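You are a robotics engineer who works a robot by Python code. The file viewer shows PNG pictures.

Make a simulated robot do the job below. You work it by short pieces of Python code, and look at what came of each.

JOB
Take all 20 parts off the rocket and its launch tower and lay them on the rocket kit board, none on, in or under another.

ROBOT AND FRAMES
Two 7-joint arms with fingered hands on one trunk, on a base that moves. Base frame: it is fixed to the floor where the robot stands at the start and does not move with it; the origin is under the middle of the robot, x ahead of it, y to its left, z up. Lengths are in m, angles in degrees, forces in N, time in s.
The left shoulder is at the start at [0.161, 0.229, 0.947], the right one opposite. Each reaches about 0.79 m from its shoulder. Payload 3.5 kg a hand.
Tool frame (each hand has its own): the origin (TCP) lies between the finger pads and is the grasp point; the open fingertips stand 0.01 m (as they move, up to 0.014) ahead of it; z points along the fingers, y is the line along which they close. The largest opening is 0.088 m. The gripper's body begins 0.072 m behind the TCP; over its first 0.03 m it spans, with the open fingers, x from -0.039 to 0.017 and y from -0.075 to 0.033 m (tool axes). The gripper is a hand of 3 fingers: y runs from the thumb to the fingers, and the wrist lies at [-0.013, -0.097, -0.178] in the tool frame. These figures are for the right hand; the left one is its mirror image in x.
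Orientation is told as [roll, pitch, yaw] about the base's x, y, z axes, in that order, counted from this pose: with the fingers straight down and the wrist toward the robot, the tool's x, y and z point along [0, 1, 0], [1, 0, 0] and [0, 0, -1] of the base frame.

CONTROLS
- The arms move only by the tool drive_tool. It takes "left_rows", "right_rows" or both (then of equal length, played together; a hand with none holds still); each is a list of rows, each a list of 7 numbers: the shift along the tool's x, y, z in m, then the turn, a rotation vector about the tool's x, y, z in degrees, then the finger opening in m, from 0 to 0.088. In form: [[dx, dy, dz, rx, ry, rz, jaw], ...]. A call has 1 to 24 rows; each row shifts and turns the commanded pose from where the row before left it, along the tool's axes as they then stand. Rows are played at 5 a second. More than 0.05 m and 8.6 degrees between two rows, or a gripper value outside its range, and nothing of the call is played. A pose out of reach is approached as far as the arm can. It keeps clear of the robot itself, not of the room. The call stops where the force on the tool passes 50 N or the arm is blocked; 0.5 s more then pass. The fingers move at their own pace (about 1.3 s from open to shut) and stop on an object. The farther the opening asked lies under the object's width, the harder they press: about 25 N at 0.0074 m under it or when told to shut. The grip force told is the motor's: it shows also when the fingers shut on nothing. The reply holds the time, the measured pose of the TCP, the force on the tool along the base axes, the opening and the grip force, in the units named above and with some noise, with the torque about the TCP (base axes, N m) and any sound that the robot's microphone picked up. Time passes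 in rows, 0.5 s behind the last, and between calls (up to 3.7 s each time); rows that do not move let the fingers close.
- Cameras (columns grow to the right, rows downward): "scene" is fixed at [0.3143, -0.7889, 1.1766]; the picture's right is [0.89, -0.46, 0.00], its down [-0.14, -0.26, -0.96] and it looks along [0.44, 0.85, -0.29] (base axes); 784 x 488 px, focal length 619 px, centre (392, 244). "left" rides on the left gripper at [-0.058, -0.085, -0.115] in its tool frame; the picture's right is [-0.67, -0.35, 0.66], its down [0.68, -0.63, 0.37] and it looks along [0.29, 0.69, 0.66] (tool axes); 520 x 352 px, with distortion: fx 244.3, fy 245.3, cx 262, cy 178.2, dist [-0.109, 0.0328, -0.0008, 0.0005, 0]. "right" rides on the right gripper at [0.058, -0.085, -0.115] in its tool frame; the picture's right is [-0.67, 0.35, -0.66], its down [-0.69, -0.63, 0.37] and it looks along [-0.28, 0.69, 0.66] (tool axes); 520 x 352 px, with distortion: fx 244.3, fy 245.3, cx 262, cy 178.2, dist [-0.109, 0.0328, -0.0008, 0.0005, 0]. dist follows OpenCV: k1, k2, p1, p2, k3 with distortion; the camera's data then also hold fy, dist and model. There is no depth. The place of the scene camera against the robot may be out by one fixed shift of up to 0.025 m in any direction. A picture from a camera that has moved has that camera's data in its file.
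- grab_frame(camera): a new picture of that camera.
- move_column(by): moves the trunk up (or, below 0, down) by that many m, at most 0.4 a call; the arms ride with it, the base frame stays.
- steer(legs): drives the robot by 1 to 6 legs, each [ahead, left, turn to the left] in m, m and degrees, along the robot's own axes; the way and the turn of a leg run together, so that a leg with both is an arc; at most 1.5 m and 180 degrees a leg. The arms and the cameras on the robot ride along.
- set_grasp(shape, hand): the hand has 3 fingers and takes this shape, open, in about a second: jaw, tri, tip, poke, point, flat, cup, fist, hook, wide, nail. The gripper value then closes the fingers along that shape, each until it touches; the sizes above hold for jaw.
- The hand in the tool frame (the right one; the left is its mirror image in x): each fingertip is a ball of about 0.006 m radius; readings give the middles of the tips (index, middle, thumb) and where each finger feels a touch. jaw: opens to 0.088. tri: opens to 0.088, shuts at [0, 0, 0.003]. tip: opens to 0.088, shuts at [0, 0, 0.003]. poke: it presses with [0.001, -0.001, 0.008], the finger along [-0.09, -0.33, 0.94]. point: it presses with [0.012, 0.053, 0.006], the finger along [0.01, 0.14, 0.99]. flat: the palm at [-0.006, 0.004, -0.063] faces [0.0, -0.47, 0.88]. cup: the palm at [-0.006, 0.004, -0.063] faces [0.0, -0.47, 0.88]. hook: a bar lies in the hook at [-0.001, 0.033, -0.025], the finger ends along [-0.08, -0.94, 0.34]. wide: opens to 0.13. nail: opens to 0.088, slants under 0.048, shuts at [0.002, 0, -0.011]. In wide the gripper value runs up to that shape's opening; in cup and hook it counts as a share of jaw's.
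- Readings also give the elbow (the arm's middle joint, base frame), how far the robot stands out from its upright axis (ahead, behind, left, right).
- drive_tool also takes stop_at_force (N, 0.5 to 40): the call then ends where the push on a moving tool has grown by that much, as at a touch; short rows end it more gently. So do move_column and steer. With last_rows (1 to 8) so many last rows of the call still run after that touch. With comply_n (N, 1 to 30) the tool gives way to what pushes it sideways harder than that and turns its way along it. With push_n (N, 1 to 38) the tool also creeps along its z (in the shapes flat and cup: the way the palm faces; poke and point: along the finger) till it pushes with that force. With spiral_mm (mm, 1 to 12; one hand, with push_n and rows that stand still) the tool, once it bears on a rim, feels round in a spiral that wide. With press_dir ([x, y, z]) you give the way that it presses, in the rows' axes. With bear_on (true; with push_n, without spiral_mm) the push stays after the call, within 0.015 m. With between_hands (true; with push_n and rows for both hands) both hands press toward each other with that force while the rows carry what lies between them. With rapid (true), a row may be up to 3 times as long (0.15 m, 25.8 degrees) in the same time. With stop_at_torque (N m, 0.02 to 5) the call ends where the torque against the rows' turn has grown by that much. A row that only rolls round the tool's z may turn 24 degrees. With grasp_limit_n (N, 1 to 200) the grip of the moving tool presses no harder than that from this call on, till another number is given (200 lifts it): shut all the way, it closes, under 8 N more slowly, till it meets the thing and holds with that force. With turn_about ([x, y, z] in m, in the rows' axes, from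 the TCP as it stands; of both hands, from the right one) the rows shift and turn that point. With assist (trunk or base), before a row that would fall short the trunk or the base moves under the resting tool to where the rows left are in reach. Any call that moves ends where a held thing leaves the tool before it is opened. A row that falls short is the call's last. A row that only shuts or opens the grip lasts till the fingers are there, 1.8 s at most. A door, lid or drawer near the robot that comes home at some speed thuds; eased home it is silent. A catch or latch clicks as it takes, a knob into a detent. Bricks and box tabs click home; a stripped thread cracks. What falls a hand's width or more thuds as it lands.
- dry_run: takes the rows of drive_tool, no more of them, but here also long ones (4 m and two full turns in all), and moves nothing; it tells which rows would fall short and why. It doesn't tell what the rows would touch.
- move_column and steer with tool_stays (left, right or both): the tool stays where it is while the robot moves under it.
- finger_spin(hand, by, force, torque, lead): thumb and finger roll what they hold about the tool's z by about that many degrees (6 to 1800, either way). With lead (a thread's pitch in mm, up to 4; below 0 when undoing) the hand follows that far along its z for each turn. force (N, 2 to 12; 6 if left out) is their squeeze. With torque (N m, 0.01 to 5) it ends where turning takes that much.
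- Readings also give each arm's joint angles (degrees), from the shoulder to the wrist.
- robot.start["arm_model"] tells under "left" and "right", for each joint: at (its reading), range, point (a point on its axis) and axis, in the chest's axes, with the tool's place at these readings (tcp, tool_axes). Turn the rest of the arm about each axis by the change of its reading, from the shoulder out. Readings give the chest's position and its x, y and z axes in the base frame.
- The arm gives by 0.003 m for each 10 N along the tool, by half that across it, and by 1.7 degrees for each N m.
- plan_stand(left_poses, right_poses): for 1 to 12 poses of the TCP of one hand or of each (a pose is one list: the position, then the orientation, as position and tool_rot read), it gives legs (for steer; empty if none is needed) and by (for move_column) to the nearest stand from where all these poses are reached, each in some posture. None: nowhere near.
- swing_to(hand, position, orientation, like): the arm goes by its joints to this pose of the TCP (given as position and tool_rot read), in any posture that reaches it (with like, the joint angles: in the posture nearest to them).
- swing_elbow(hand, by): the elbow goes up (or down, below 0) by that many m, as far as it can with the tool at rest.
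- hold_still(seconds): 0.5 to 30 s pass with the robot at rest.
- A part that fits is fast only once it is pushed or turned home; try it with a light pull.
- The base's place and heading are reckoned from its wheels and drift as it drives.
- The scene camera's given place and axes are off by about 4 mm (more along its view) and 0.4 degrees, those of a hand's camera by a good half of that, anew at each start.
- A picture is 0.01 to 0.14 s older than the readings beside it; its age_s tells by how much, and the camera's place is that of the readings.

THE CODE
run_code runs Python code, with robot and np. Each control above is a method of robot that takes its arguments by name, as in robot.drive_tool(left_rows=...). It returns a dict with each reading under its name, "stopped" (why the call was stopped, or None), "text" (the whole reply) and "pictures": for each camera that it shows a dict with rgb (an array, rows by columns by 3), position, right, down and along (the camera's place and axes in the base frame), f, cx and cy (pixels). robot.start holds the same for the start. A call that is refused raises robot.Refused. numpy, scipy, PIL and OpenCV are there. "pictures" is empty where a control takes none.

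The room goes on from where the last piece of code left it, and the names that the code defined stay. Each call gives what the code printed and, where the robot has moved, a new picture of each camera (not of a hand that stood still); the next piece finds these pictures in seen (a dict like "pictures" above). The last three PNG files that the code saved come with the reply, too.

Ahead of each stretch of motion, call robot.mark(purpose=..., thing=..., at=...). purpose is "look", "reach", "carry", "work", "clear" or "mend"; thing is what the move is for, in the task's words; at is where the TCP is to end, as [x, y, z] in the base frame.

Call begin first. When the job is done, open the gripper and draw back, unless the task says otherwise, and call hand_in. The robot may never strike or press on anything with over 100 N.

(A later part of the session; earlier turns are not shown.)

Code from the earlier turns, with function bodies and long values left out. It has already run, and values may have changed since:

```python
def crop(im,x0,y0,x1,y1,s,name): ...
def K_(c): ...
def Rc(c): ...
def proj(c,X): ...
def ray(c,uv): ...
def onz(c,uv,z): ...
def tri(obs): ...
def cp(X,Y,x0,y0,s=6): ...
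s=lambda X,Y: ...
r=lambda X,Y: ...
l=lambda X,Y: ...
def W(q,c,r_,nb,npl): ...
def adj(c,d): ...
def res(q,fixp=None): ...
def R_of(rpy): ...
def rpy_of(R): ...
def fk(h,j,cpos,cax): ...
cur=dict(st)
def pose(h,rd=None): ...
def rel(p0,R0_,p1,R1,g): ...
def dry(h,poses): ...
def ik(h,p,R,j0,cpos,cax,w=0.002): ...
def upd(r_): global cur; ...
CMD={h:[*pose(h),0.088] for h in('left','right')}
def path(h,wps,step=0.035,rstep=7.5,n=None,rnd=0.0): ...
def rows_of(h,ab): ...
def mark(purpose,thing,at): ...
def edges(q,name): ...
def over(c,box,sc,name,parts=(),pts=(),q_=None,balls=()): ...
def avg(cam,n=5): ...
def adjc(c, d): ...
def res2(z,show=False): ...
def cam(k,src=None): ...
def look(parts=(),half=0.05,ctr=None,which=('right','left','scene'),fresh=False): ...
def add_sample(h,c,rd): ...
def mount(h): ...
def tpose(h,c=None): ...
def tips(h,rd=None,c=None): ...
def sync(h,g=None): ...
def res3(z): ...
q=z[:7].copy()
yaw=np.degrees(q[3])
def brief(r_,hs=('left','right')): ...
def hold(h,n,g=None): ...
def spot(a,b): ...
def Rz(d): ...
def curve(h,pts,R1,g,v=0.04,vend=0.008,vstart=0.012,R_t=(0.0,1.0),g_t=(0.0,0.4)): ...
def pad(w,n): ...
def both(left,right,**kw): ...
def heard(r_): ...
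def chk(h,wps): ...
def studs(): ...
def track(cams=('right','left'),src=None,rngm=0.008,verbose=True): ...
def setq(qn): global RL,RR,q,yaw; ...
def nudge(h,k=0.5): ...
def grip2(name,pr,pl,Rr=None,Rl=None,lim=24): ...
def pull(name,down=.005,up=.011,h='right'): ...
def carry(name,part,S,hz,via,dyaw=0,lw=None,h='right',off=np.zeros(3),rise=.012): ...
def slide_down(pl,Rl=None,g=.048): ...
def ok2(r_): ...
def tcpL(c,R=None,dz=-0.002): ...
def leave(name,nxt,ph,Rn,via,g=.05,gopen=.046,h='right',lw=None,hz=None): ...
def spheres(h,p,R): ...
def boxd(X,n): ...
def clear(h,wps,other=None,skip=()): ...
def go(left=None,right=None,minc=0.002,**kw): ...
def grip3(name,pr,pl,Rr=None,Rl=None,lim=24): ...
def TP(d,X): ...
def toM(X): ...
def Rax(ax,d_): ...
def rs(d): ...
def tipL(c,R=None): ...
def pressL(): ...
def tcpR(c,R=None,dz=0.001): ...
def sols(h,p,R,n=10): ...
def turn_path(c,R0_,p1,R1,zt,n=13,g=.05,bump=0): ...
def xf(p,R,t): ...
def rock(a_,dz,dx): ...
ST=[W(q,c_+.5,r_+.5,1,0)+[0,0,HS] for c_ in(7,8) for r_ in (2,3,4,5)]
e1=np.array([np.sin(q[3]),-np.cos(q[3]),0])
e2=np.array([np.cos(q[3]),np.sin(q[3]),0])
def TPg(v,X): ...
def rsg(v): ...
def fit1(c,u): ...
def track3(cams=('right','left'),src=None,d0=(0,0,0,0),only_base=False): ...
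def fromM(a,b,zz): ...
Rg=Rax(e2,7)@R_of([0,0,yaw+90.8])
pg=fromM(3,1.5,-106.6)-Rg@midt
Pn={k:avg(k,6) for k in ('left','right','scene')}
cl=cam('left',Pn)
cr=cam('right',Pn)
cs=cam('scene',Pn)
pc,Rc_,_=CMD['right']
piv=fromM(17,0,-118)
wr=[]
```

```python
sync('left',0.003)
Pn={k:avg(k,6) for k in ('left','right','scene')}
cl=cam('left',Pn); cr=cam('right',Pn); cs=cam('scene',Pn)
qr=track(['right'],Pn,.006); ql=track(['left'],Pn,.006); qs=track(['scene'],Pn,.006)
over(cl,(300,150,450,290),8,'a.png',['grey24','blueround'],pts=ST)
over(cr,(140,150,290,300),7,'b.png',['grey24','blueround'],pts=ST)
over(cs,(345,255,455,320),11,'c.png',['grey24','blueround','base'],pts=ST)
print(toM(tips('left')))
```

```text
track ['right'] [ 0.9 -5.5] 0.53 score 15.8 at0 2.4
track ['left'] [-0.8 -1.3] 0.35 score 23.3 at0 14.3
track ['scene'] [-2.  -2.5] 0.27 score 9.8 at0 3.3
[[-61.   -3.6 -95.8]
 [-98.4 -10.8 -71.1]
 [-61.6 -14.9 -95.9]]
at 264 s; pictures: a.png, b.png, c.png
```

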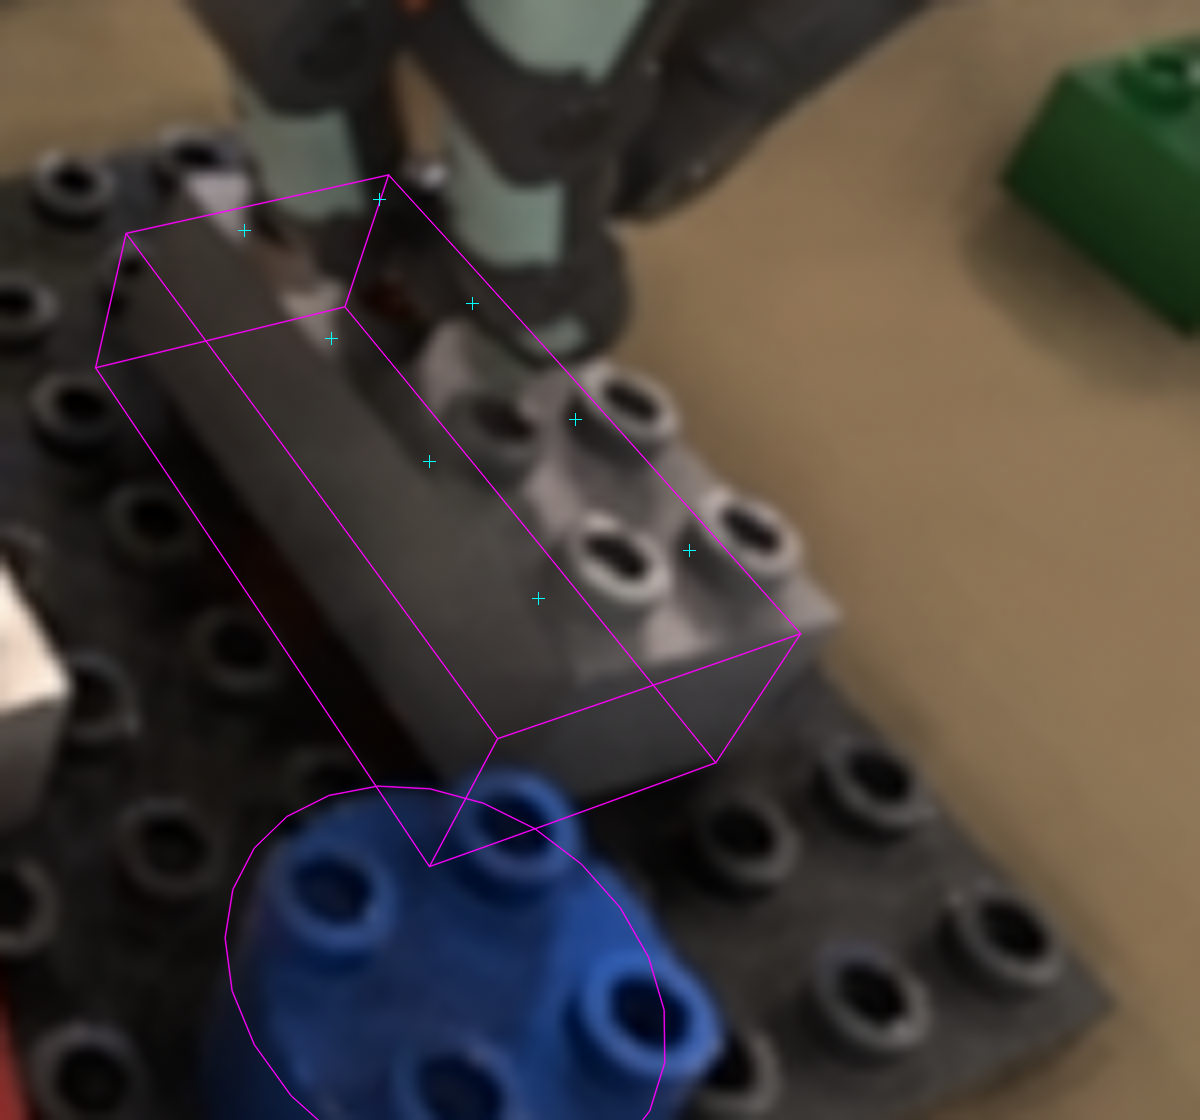

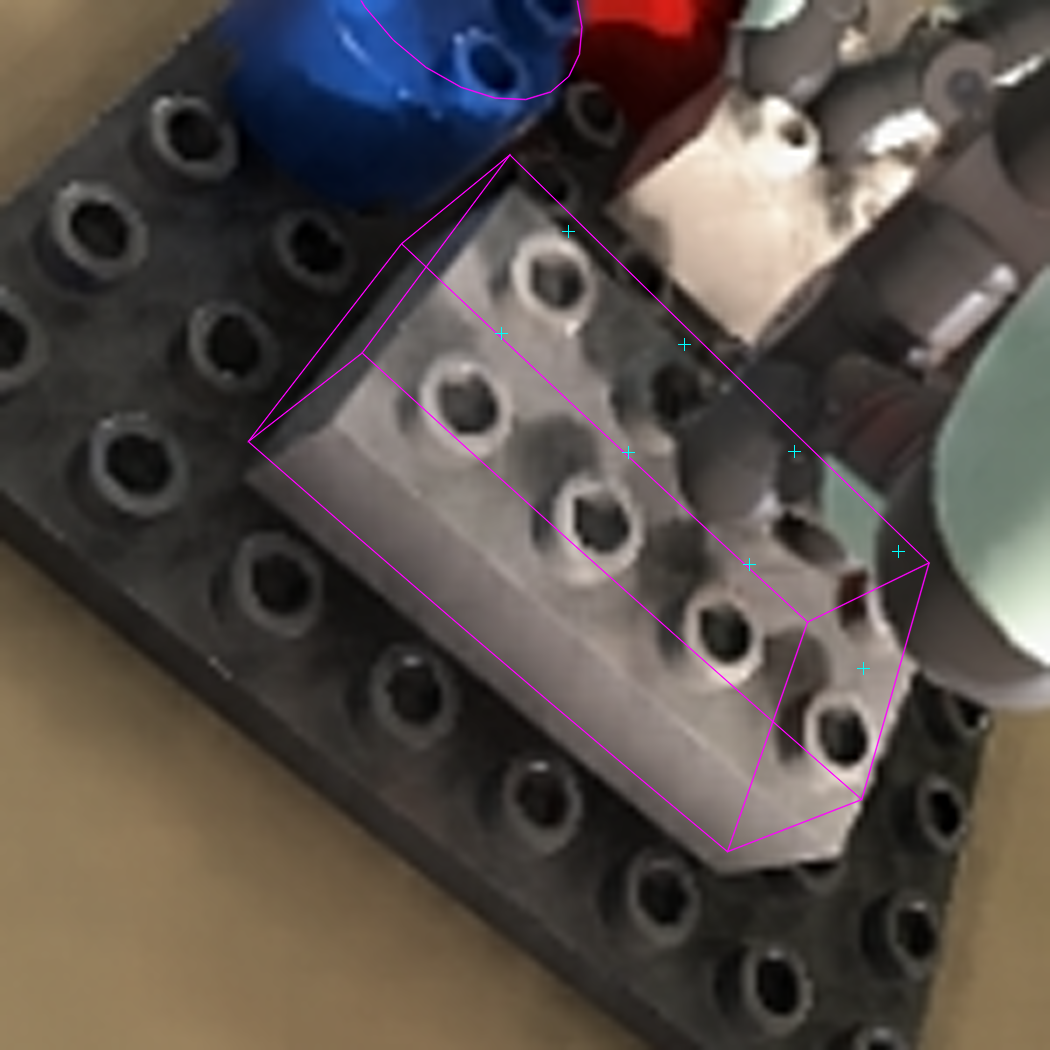

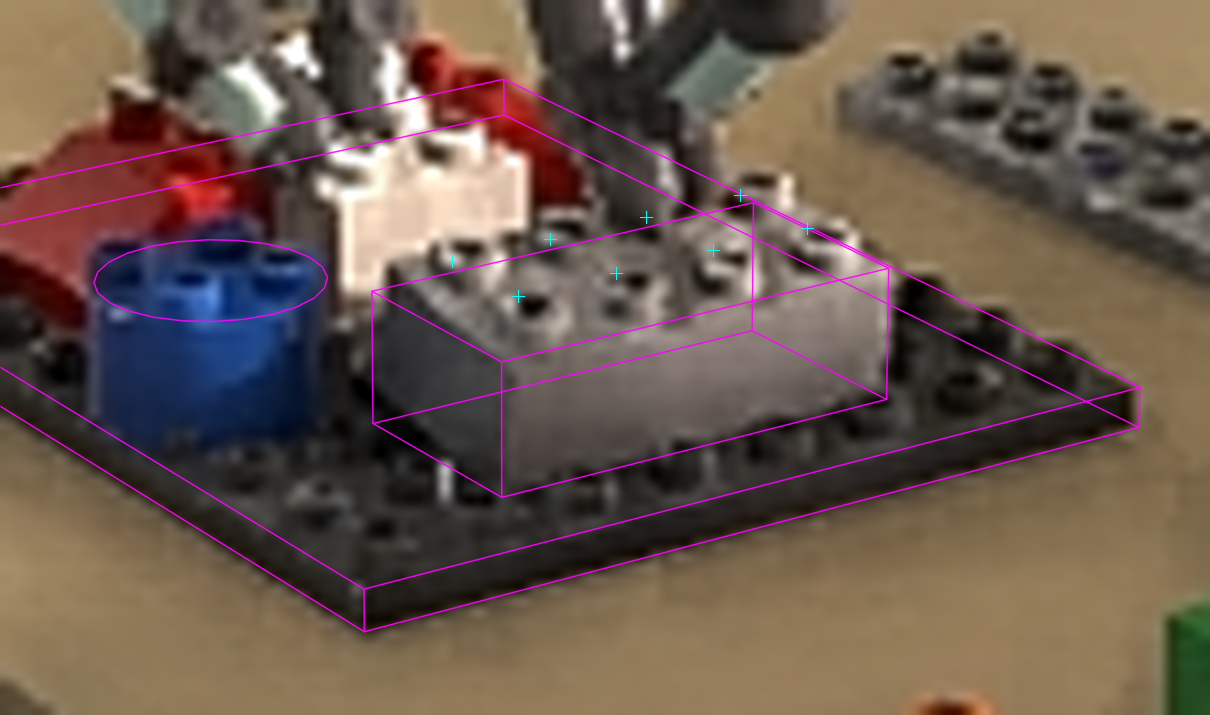

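```python
setq(np.r_[(ql[:2]+qs[:2])/2,q[2],(ql[3]+qs[3])/2,q[4:]])
e1=np.array([np.sin(q[3]),-np.cos(q[3]),0]); e2=np.array([np.cos(q[3]),np.sin(q[3]),0])
Rg=Rax(e2,8)@R_of([0,0,yaw+90.4])
midt=np.array([-0.0012,-0.001,0.0033])
pg=fromM(2.5,2,-108.2)-Rg@midt
c,Rc_,_=CMD['right']; up=Rg@np.array([0,0,-1.])
top=pg+up*.019
print(toM(c),toM(top),toM(pg))
wr=[(c+[0,0,.004],Rc_,.042),(top,Rg,.042),(top,Rg,.042),(top,Rg,.042),(pg+up*.011,Rg,.042),(pg+up*.004,Rg,.042),(pg,Rg,.042),(pg,Rg,.042)]
pL,Rl,gl=CMD['left']
wl=[(pL-[0,0,.008*f_],Rl,gl) for f_ in (0,0,0,.2,.45,.7,.9,1)]
mark('mend','grey 2x4 brick',pg)
r_=go(left=wl,right=wr,rstep=8.5)
print(toM(tips('right')))
Pn={k:avg(k,4) for k in ('left','right','scene')}
cl=cam('left',Pn); cr=cam('right',Pn); cs=cam('scene',Pn); B=tips('right')
over(cl,(290,130,440,280),6,'a.png',balls=B)
over(cr,(170,130,310,290),6,'b.png',balls=B)
over(cs,(355,245,445,310),12,'c.png',balls=B)
```

```text
[[  2.5   3.5 -89.5]] [[  4.6   0.8 -86. ]] [[   2.     0.8 -104.8]]
  clearance left (np.float64(0.013), 'white24', 7, 7) (np.float64(0.058), 'hand', [7, 7], 6)
  clearance right (np.float64(0.033), 'grey24', 7, 6) (np.float64(0.058), 'hand', [7, 7], 6)
t 266.5 stopped: None ['left_touch: [[0.0016, 0.0046, 0.0079], -, [0.0038, -0.0101, 0.0078]]']
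  l [0.7148 0.0478 0.8411] [-46.6  -0.7   8.1] F [0.1, 1.9, 23.3] M [-0.1, -0.05, -0.02] gap 0.0001 grip 0.2 err [0.7 1.8 6.7]
  r [ 0.7241 -0.02    0.8324] [-0.2 -7.9 97.1] F [-0.2, 0.4, -0.3] M [-0.02, 0.0, -0.01] gap 0.0418 grip 0.1 err [-3.5  0.7  0.4]
[[ -26.1   -8.  -103.5]
 [ -26.9    6.2 -103.2]
 [  28.    -2.2 -110. ]]
at 267 s; pictures: scene, right, a.png, b.png, c.png
```

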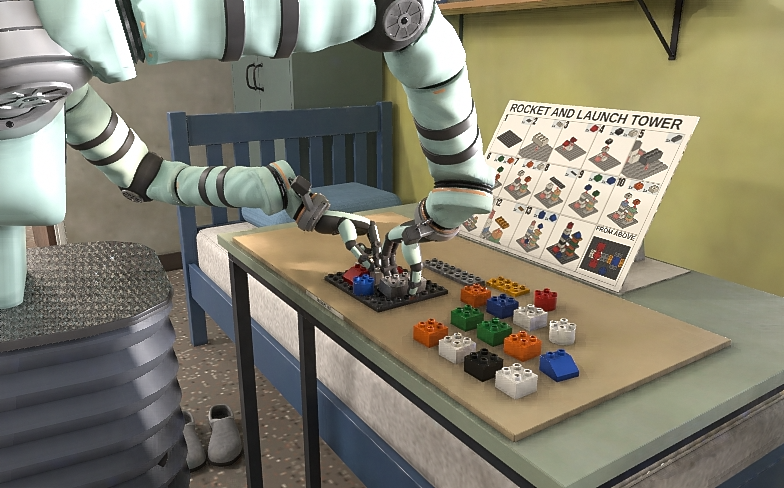

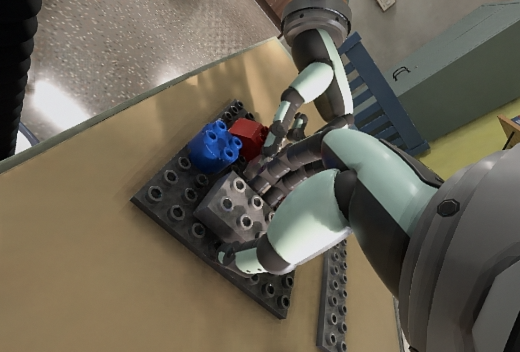

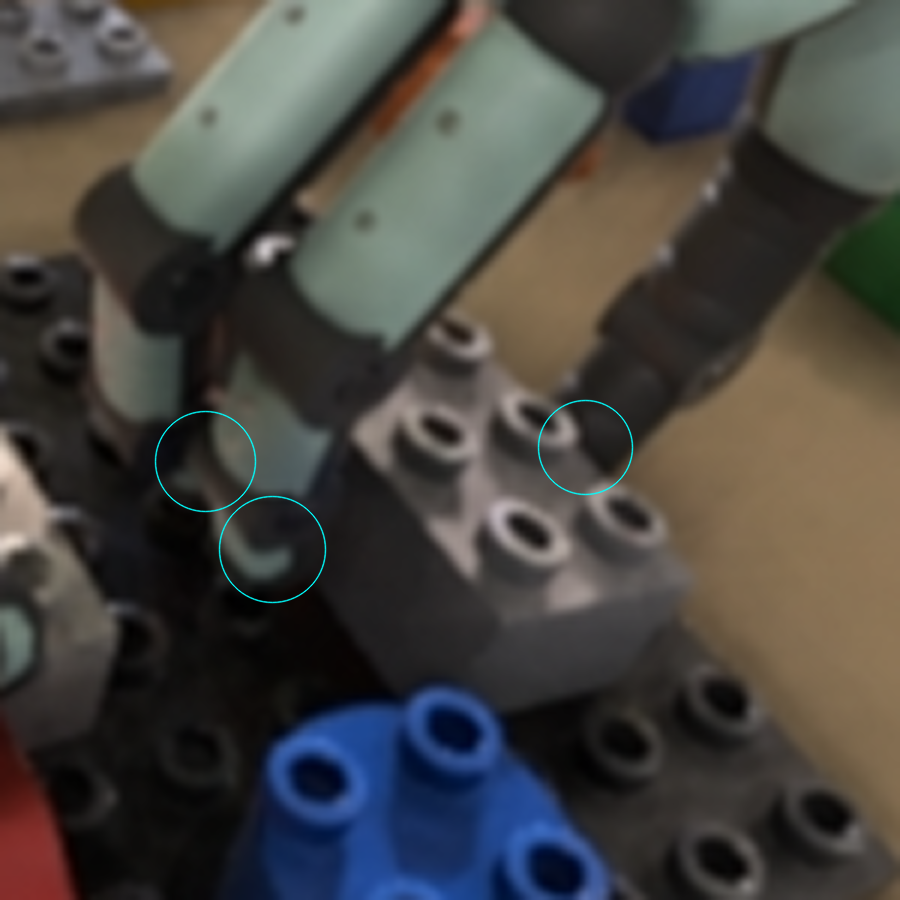

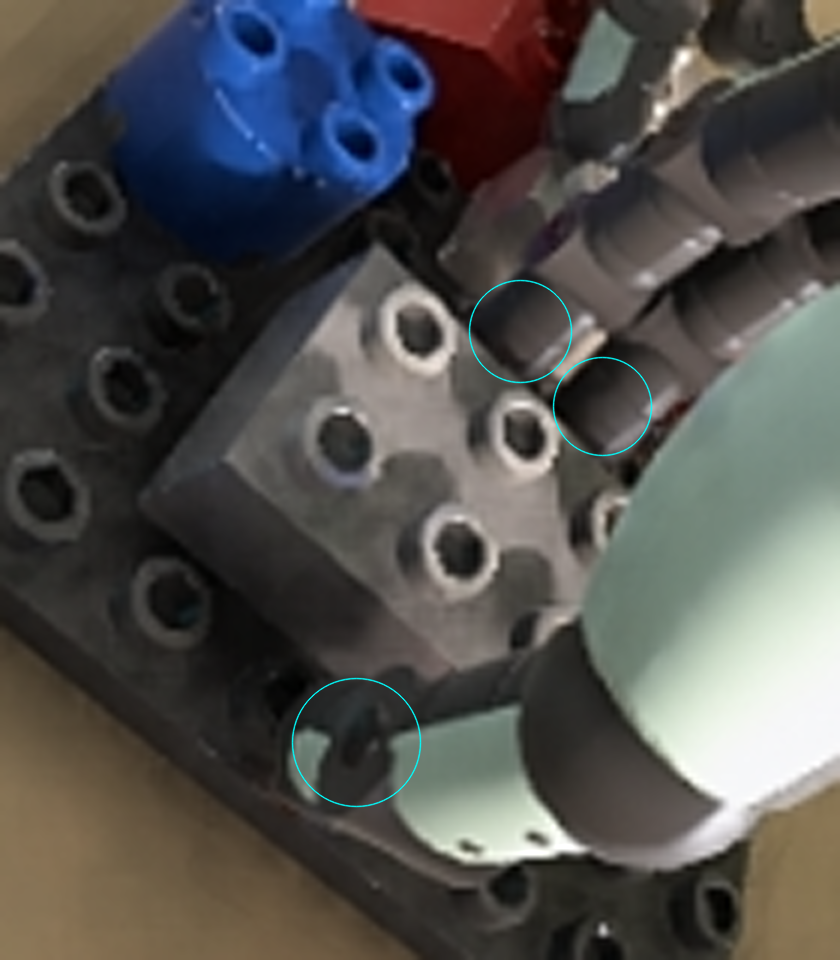

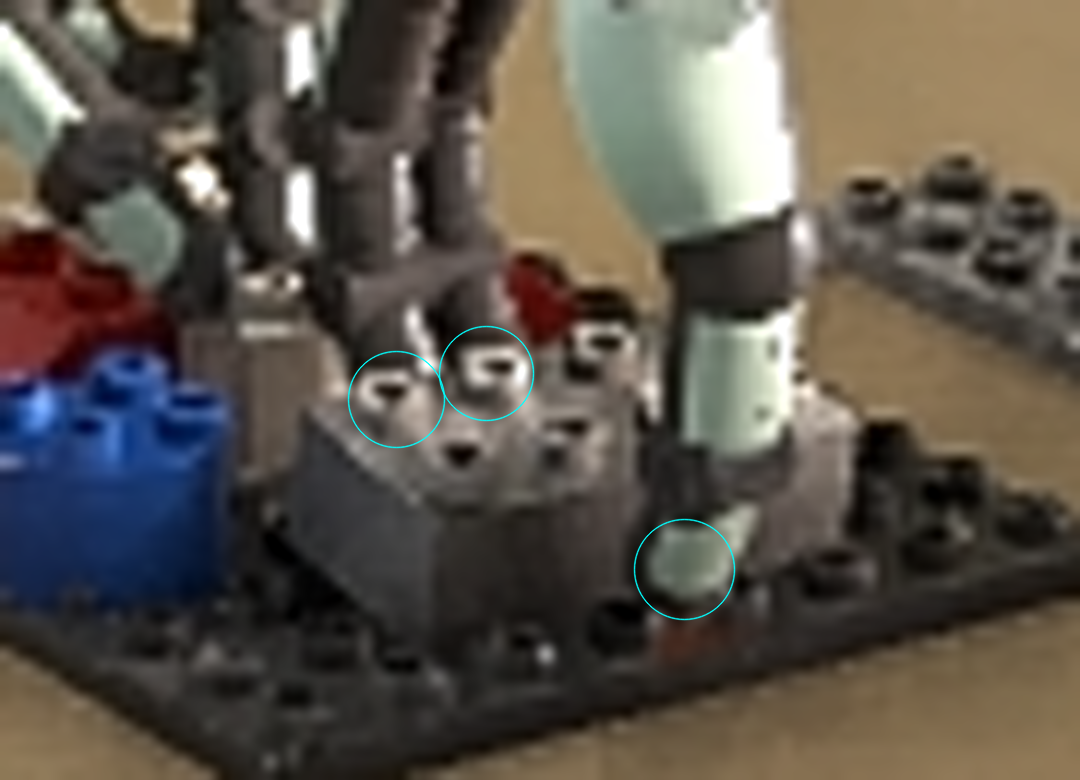

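```python
c,Rc_,_=CMD['right']
p2=c+e2*.002+e1*.001-[0,0,.0028]
r_=go(right=[(p2,Rc_,.042)]+[(p2,Rc_,0)]*3,grasp_limit_n=18)
print(toM(tips('right')))
Pn={k:avg(k,4) for k in ('left','right','scene')}
cl=cam('left',Pn); cr=cam('right',Pn); cs=cam('scene',Pn); B=tips('right')
over(cl,(290,130,440,280),6,'a.png',balls=B)
over(cr,(170,130,310,290),6,'b.png',balls=B)
over(cs,(355,245,445,310),12,'c.png',balls=B)
```

```text
t 269.5 stopped: None ['left_mean force: [2.0, -1.31, 23.34]', 'left_touch: [[0.0025, 0.0047, 0.0089], -, [0.0034, -0.0101, 0.0064]]', 'right_mean force: [-1.23, 4.29, 9.03]']
  l [0.7141 0.0461 0.8421] [-46.8  -0.8   8. ] F [1.0, -2.1, 24.0] M [-0.19, -0.08, 0.03] gap 0.0001 grip 0.7 err [-0.1  0.1  7.7]
  r [ 0.7271 -0.0199  0.8336] [-0.2 -8.1 97. ] F [-0.8, 3.2, 15.0] M [0.27, -0.01, 0.07] gap 0.0174 grip 18.0 err [-2.6  1.6  4.3]
[[ -14.3   -4.4 -105.3]
 [ -15.6   10.  -104.5]
 [  18.5    0.9 -108. ]]
at 270 s; pictures: scene, right, a.png, b.png, c.png
```

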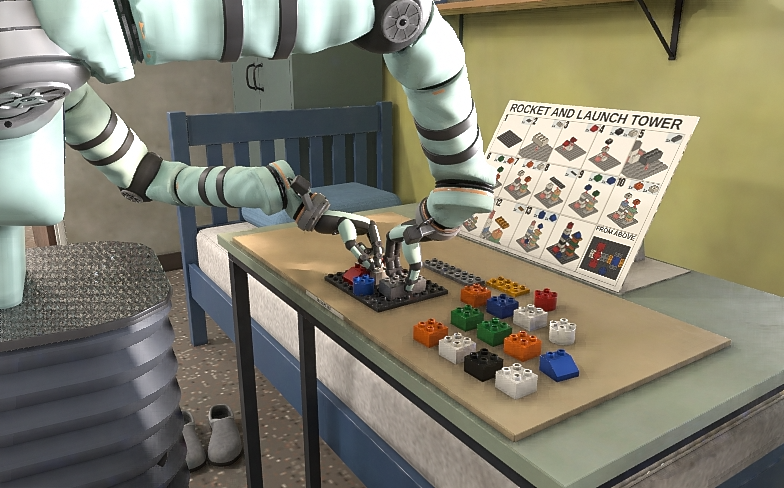

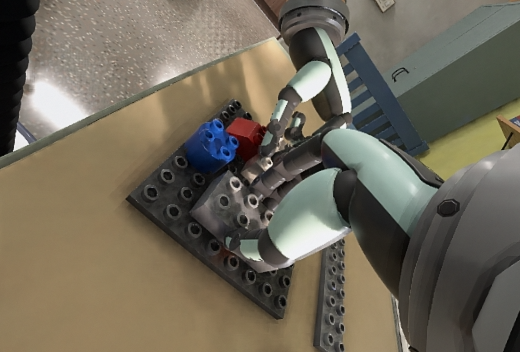

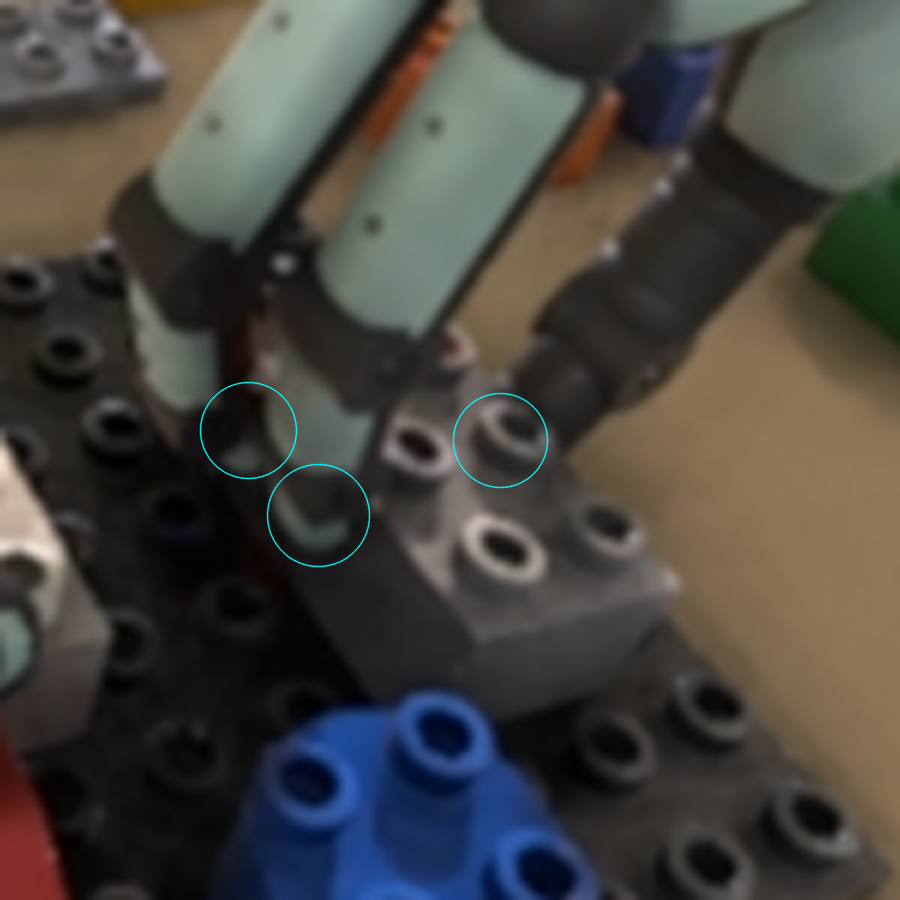

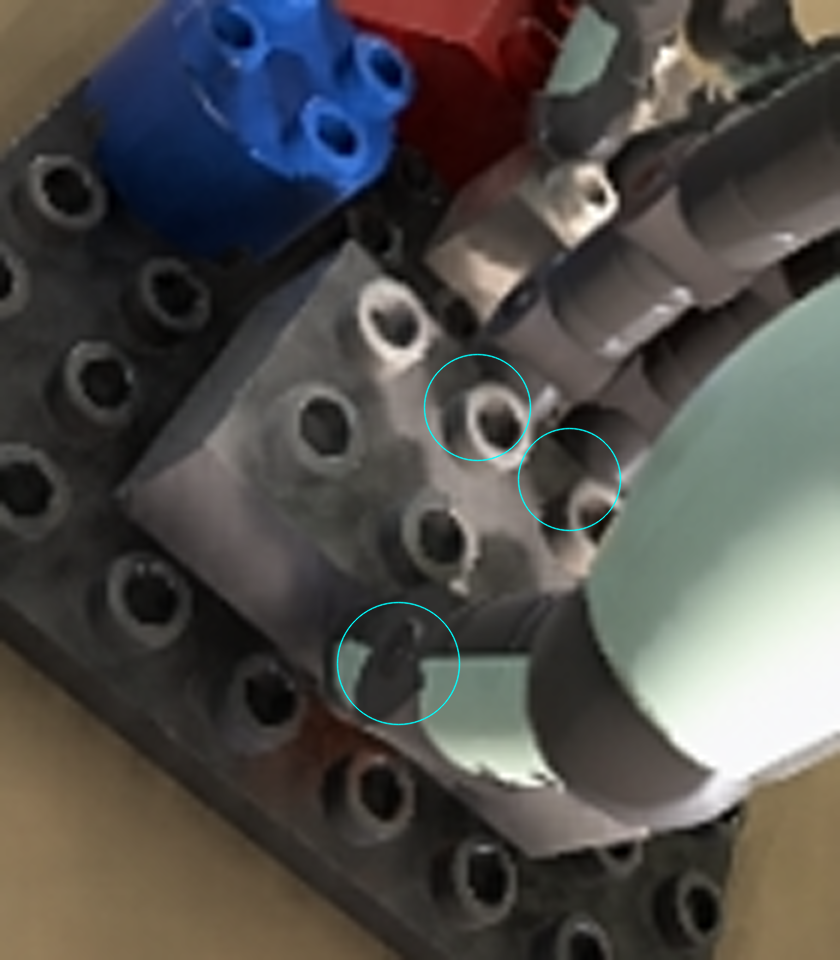

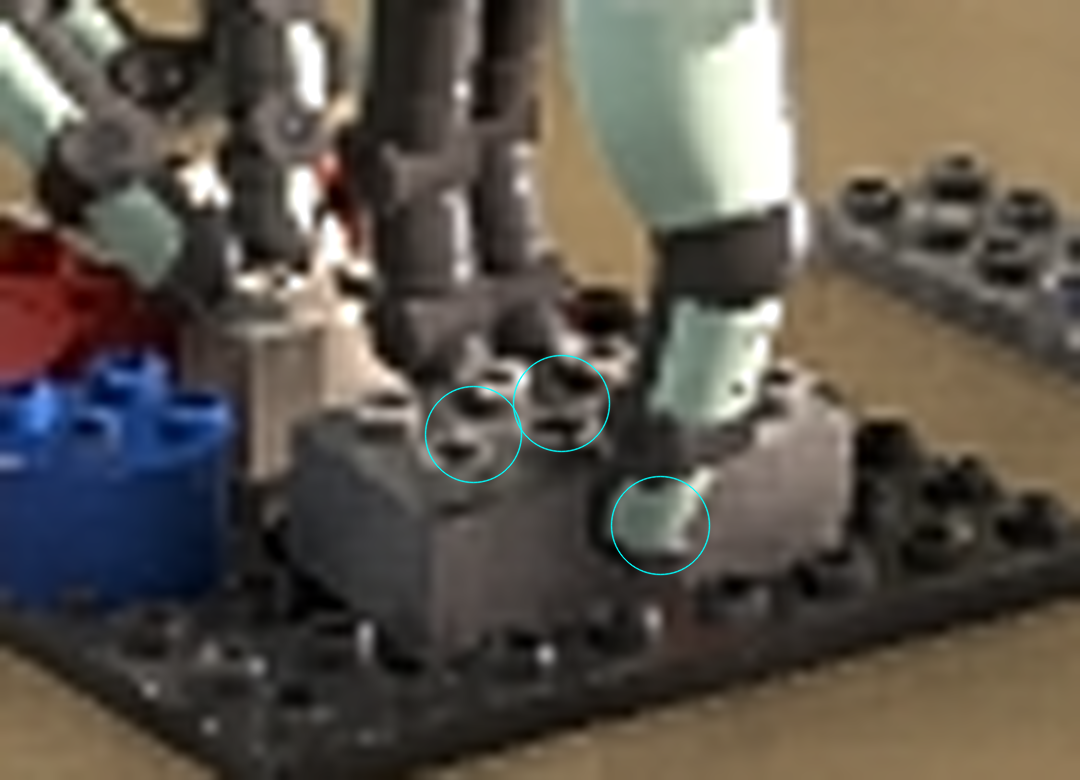

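```python
c,Rc_,_=CMD['right']
p2=c+[0,0,.0035]
mark('work','grey 2x4 brick, pull it off',p2+[0,0,.012])
r_=go(right=[(c+[0,0,.002],Rc_,0),(p2,Rc_,0),(p2,Rc_,0),(p2,Rc_,0)],grasp_limit_n=11)
print(toM(tips('right')), cur['right_fingertips'])
look([],.04)
```

```text
t 270.8 stopped: None ['left_mean force: [1.39, -1.26, 23.34]', 'left_touch: [[0.0025, 0.0049, 0.009], -, [0.0024, -0.0091, 0.0074]]', 'right_mean force: [-0.87, 4.28, 7.43]', 'right_touch: [[0.006, 0.014, 0.0041], [-0.0111, 0.0148, 0.0069], [-0.0014, -0.0176, 0.0015]]']
  l [0.714  0.0462 0.8422] [-46.8  -0.8   8. ] F [2.4, -1.4, 22.4] M [-0.1, -0.08, 0.02] gap 0.0001 grip 0.7 err [-0.1  0.2  7.8]
  r [ 0.727  -0.0188  0.8361] [-0.2 -8.  97.1] F [0.8, 6.1, 2.8] M [-0.03, 0.02, 0.05] gap 0.0169 grip 10.7 err [-2.7  2.7  3.4]
[[ -14.5   -4.9 -102.4]
 [ -15.5    9.  -103.7]
 [  17.4    0.4 -104.5]] [[0.0052, 0.0142, 0.0037], [-0.0087, 0.0149, 0.0051], [0.0002, -0.0177, 0.0013]]
at 271 s; pictures: scene, a.png
```

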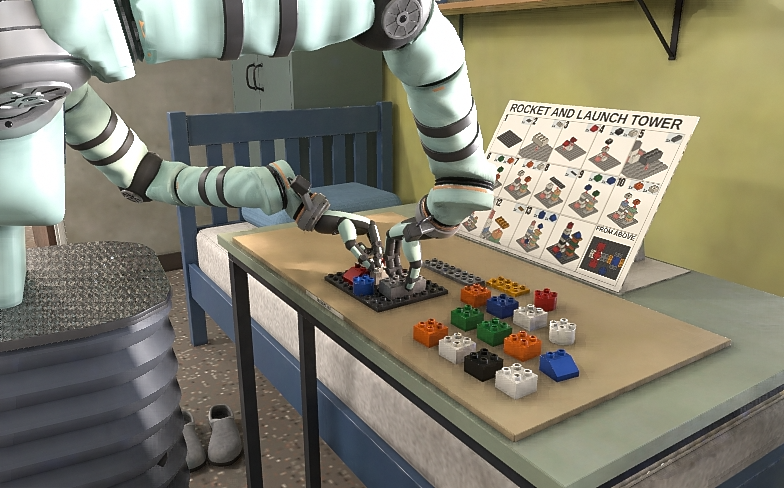

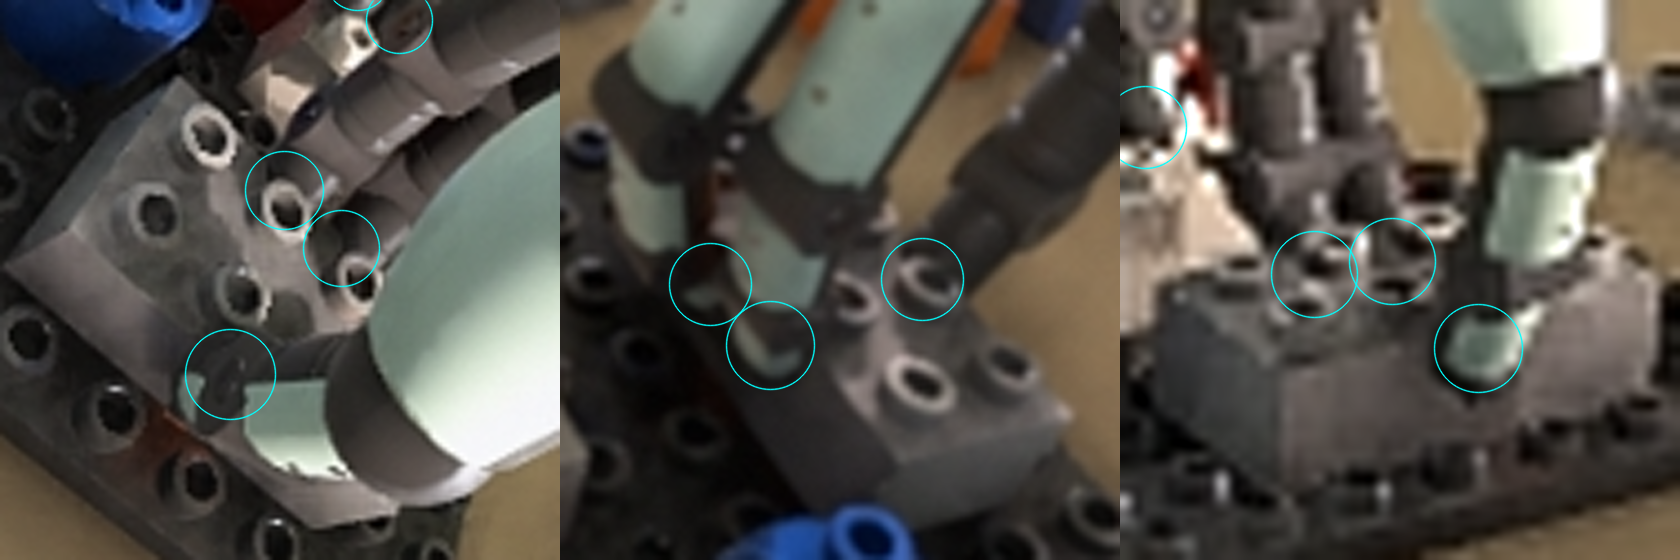

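```python
c,Rc_,_=CMD['right']
p2=c-[0,0,.003]-e1*.0003
mark('mend','grey 2x4 brick',p2)
r_=go(right=[(c,Rc_,.036),(c,Rc_,.036),(c-[0,0,.002],Rc_,.036),(p2,Rc_,.036),(p2,Rc_,.036),(p2,Rc_,.028),(p2,Rc_,.028),(p2,Rc_,.028)],grasp_limit_n=24)
print(toM(tips('right')), cur['right_fingertips'])
look([],.04)
```

```text
clearance right (np.float64(0.031), 'grey24', 7, 3) (np.float64(0.059), 'hand', [7, 7], 7)
t 274.3 stopped: None ['left_mean force: [1.05, -0.11, 23.44]', 'left_touch: [[0.0019, 0.0045, 0.0092], -, [0.0031, -0.0091, 0.0076]]', 'right_mean force: [-0.11, -0.17, 3.28]', 'right_touch: [[0.0051, 0.017, 0.0027], -, -]']
  l [0.7141 0.0461 0.8422] [-46.7  -0.8   8. ] F [-0.5, 0.5, 25.1] M [-0.13, -0.05, -0.01] gap 0.0001 grip 0.4 err [0.  0.1 7.8]
  r [ 0.7273 -0.0222  0.8321] [-0.2 -7.9 97.1] F [-0.8, 0.1, 6.4] M [0.05, -0.02, 0.01] gap 0.029 grip 2.7 err [-2.4 -1.   2.4]
[[ -15.9   -5.  -105. ]
 [ -16.8    9.4 -105. ]
 [  21.1   -0.8 -108.7]] [[0.0051, 0.0191, 0.0029], [-0.0093, 0.0199, 0.0031], [0.0013, -0.0181, 0.0015]]
at 274 s; pictures: scene, right, a.png
```

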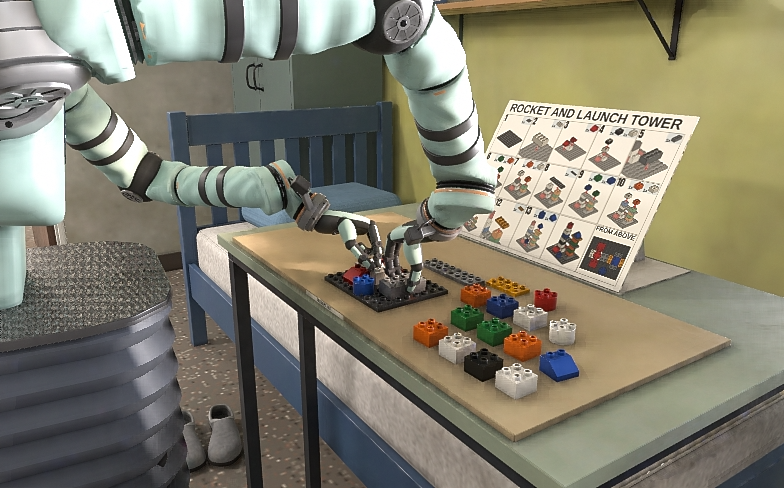

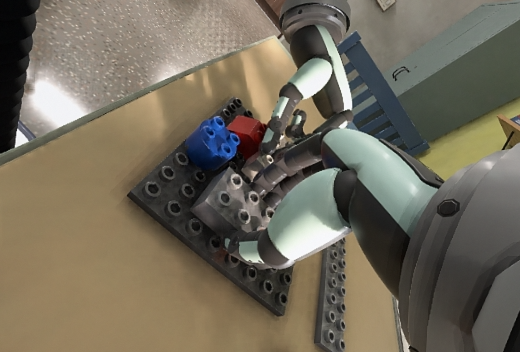

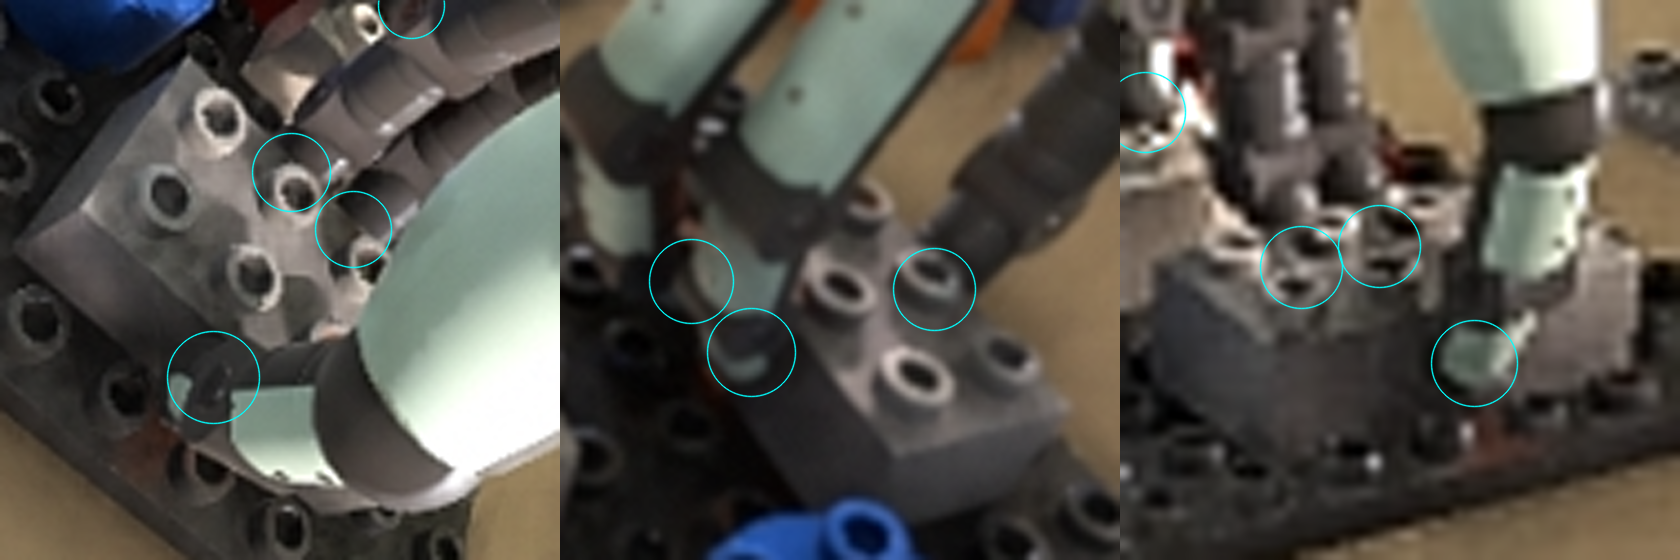

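```python
g_=robot.grab_frame(camera='right'); print([k for k in g_.keys()])
for i in range(3):
    r_=upd(robot.hold_still(seconds=.5)); ft=np.array(r_['right_fingertips'])
    print(r_['time'],r_['right_force'],r_.get('right_mean force'),r_['right_finger_gap'],r_['right_grasp_force'],(ft*1000).round(1).tolist(),r_.get('right_touch'),r_['right_position'])
```

```text
['stopped', 'text', 'taken', 'pictures']
274.8 [0.0, 1.2, 1.7] [-0.57, 1.24, 4.73] 0.0291 2.4 [[5.1, 19.1, 2.9], [-8.4, 20.0, 3.0], [1.0, -18.3, 2.2]] None [0.728, -0.0227, 0.833]
275.3 [-0.1, 0.2, 9.4] [-0.43, 0.77, 5.33] 0.0277 2.3 [[5.1, 19.1, 2.9], [-8.4, 20.0, 3.0], [0.7, -18.0, 2.6]] None [0.7279, -0.023, 0.8333]
275.8 [0.0, 1.3, 2.8] [-0.52, 0.35, 5.22] 0.0297 4.8 [[5.3, 20.3, 3.1], [-8.4, 20.0, 3.0], [0.2, -19.7, 2.2]] [None, None, [0.0022, -0.0202, 0.0079]] [0.7279, -0.0229, 0.8329]
at 276 s; pictures: scene
```

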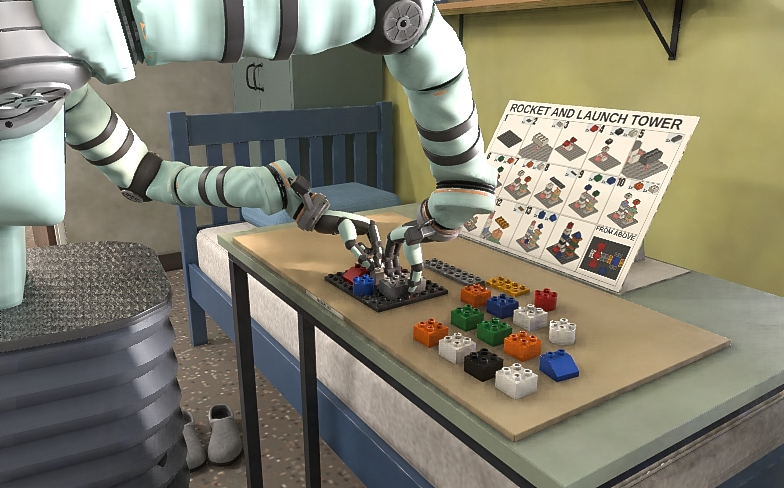

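```python
c,Rc_,_=CMD['right']; pL,Rl,gl=CMD['left']
p2=c+[0,0,.0035]; pL2=pL+[0,0,.003]
r_=go(left=[(pL+[0,0,.0015],Rl,gl)]+[(pL2,Rl,gl)]*4,right=[(c+[0,0,.002],Rc_,.028),(p2,Rc_,.028),(p2,Rc_,.024),(p2,Rc_,.024),(p2,Rc_,.024)])
print(toM(tips('right')), cur['right_fingertips'])
for i in range(2):
    r_=upd(robot.hold_still(seconds=.5)); ft=np.array(r_['right_fingertips'])
    print(r_['time'],r_['right_force'],r_.get('right_mean force'),r_['right_finger_gap'],r_['right_grasp_force'],(ft*1000).round(1).tolist(),r_.get('right_touch'),r_['right_position'])
Pn={k:avg(k,4) for k in ('left','right','scene')}
cl=cam('left',Pn); cr=cam('right',Pn); cs=cam('scene',Pn); B=tips('right')
over(cl,(290,130,440,280),6,'a.png')
over(cr,(170,130,310,290),6,'b.png')
over(cs,(355,245,445,310),12,'c.png')
```

```text
t 277.6 stopped: None ['left_mean force: [-0.78, -0.97, 15.83]', 'left_touch: [[0.0017, 0.0041, 0.0094], -, [0.0024, -0.008, 0.0067]]', 'right_mean force: [-1.26, -0.48, 4.33]', 'right_touch: [[0.0045, 0.0172, 0.0042], -, -]']
  l [0.7152 0.0461 0.8415] [-46.4  -0.5   7.9] F [-1.8, 0.2, 16.6] M [-0.09, -0.05, -0.02] gap 0.0001 grip 0.5 err [1.  0.1 4.1]
  r [ 0.7285 -0.0216  0.8348] [-0.2 -7.9 97. ] F [-1.2, -1.4, 8.7] M [0.05, -0.05, 0.01] gap 0.0246 grip 3.8 err [-1.1 -0.5  1.5]
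[[ -14.9   -3.4 -104.2]
 [ -16.4   11.  -102.9]
 [  19.4    2.  -106.3]] [[0.0049, 0.0175, 0.0046], [-0.0095, 0.019, 0.0035], [-0.0002, -0.0168, 0.002]]
278.1 [-0.9, 2.0, 1.5] [-0.35, 0.4, 3.82] 0.0234 1.2 [[4.9, 17.5, 4.6], [-9.2, 19.8, 2.7], [-0.4, -19.0, 2.7]] [[0.0054, 0.0151, 0.0033], None, None] [0.7284, -0.023, 0.8358]
278.6 [-0.5, 0.0, 5.0] [-0.48, 0.87, 3.98] 0.023 0.4 [[4.9, 17.5, 4.6], [-9.2, 20.3, 4.3], [0.0, -20.6, 3.3]] [[0.0047, 0.0162, 0.0047], None, None] [0.7284, -0.023, 0.8357]
at 279 s; pictures: scene, right, a.png, b.png, c.png
```

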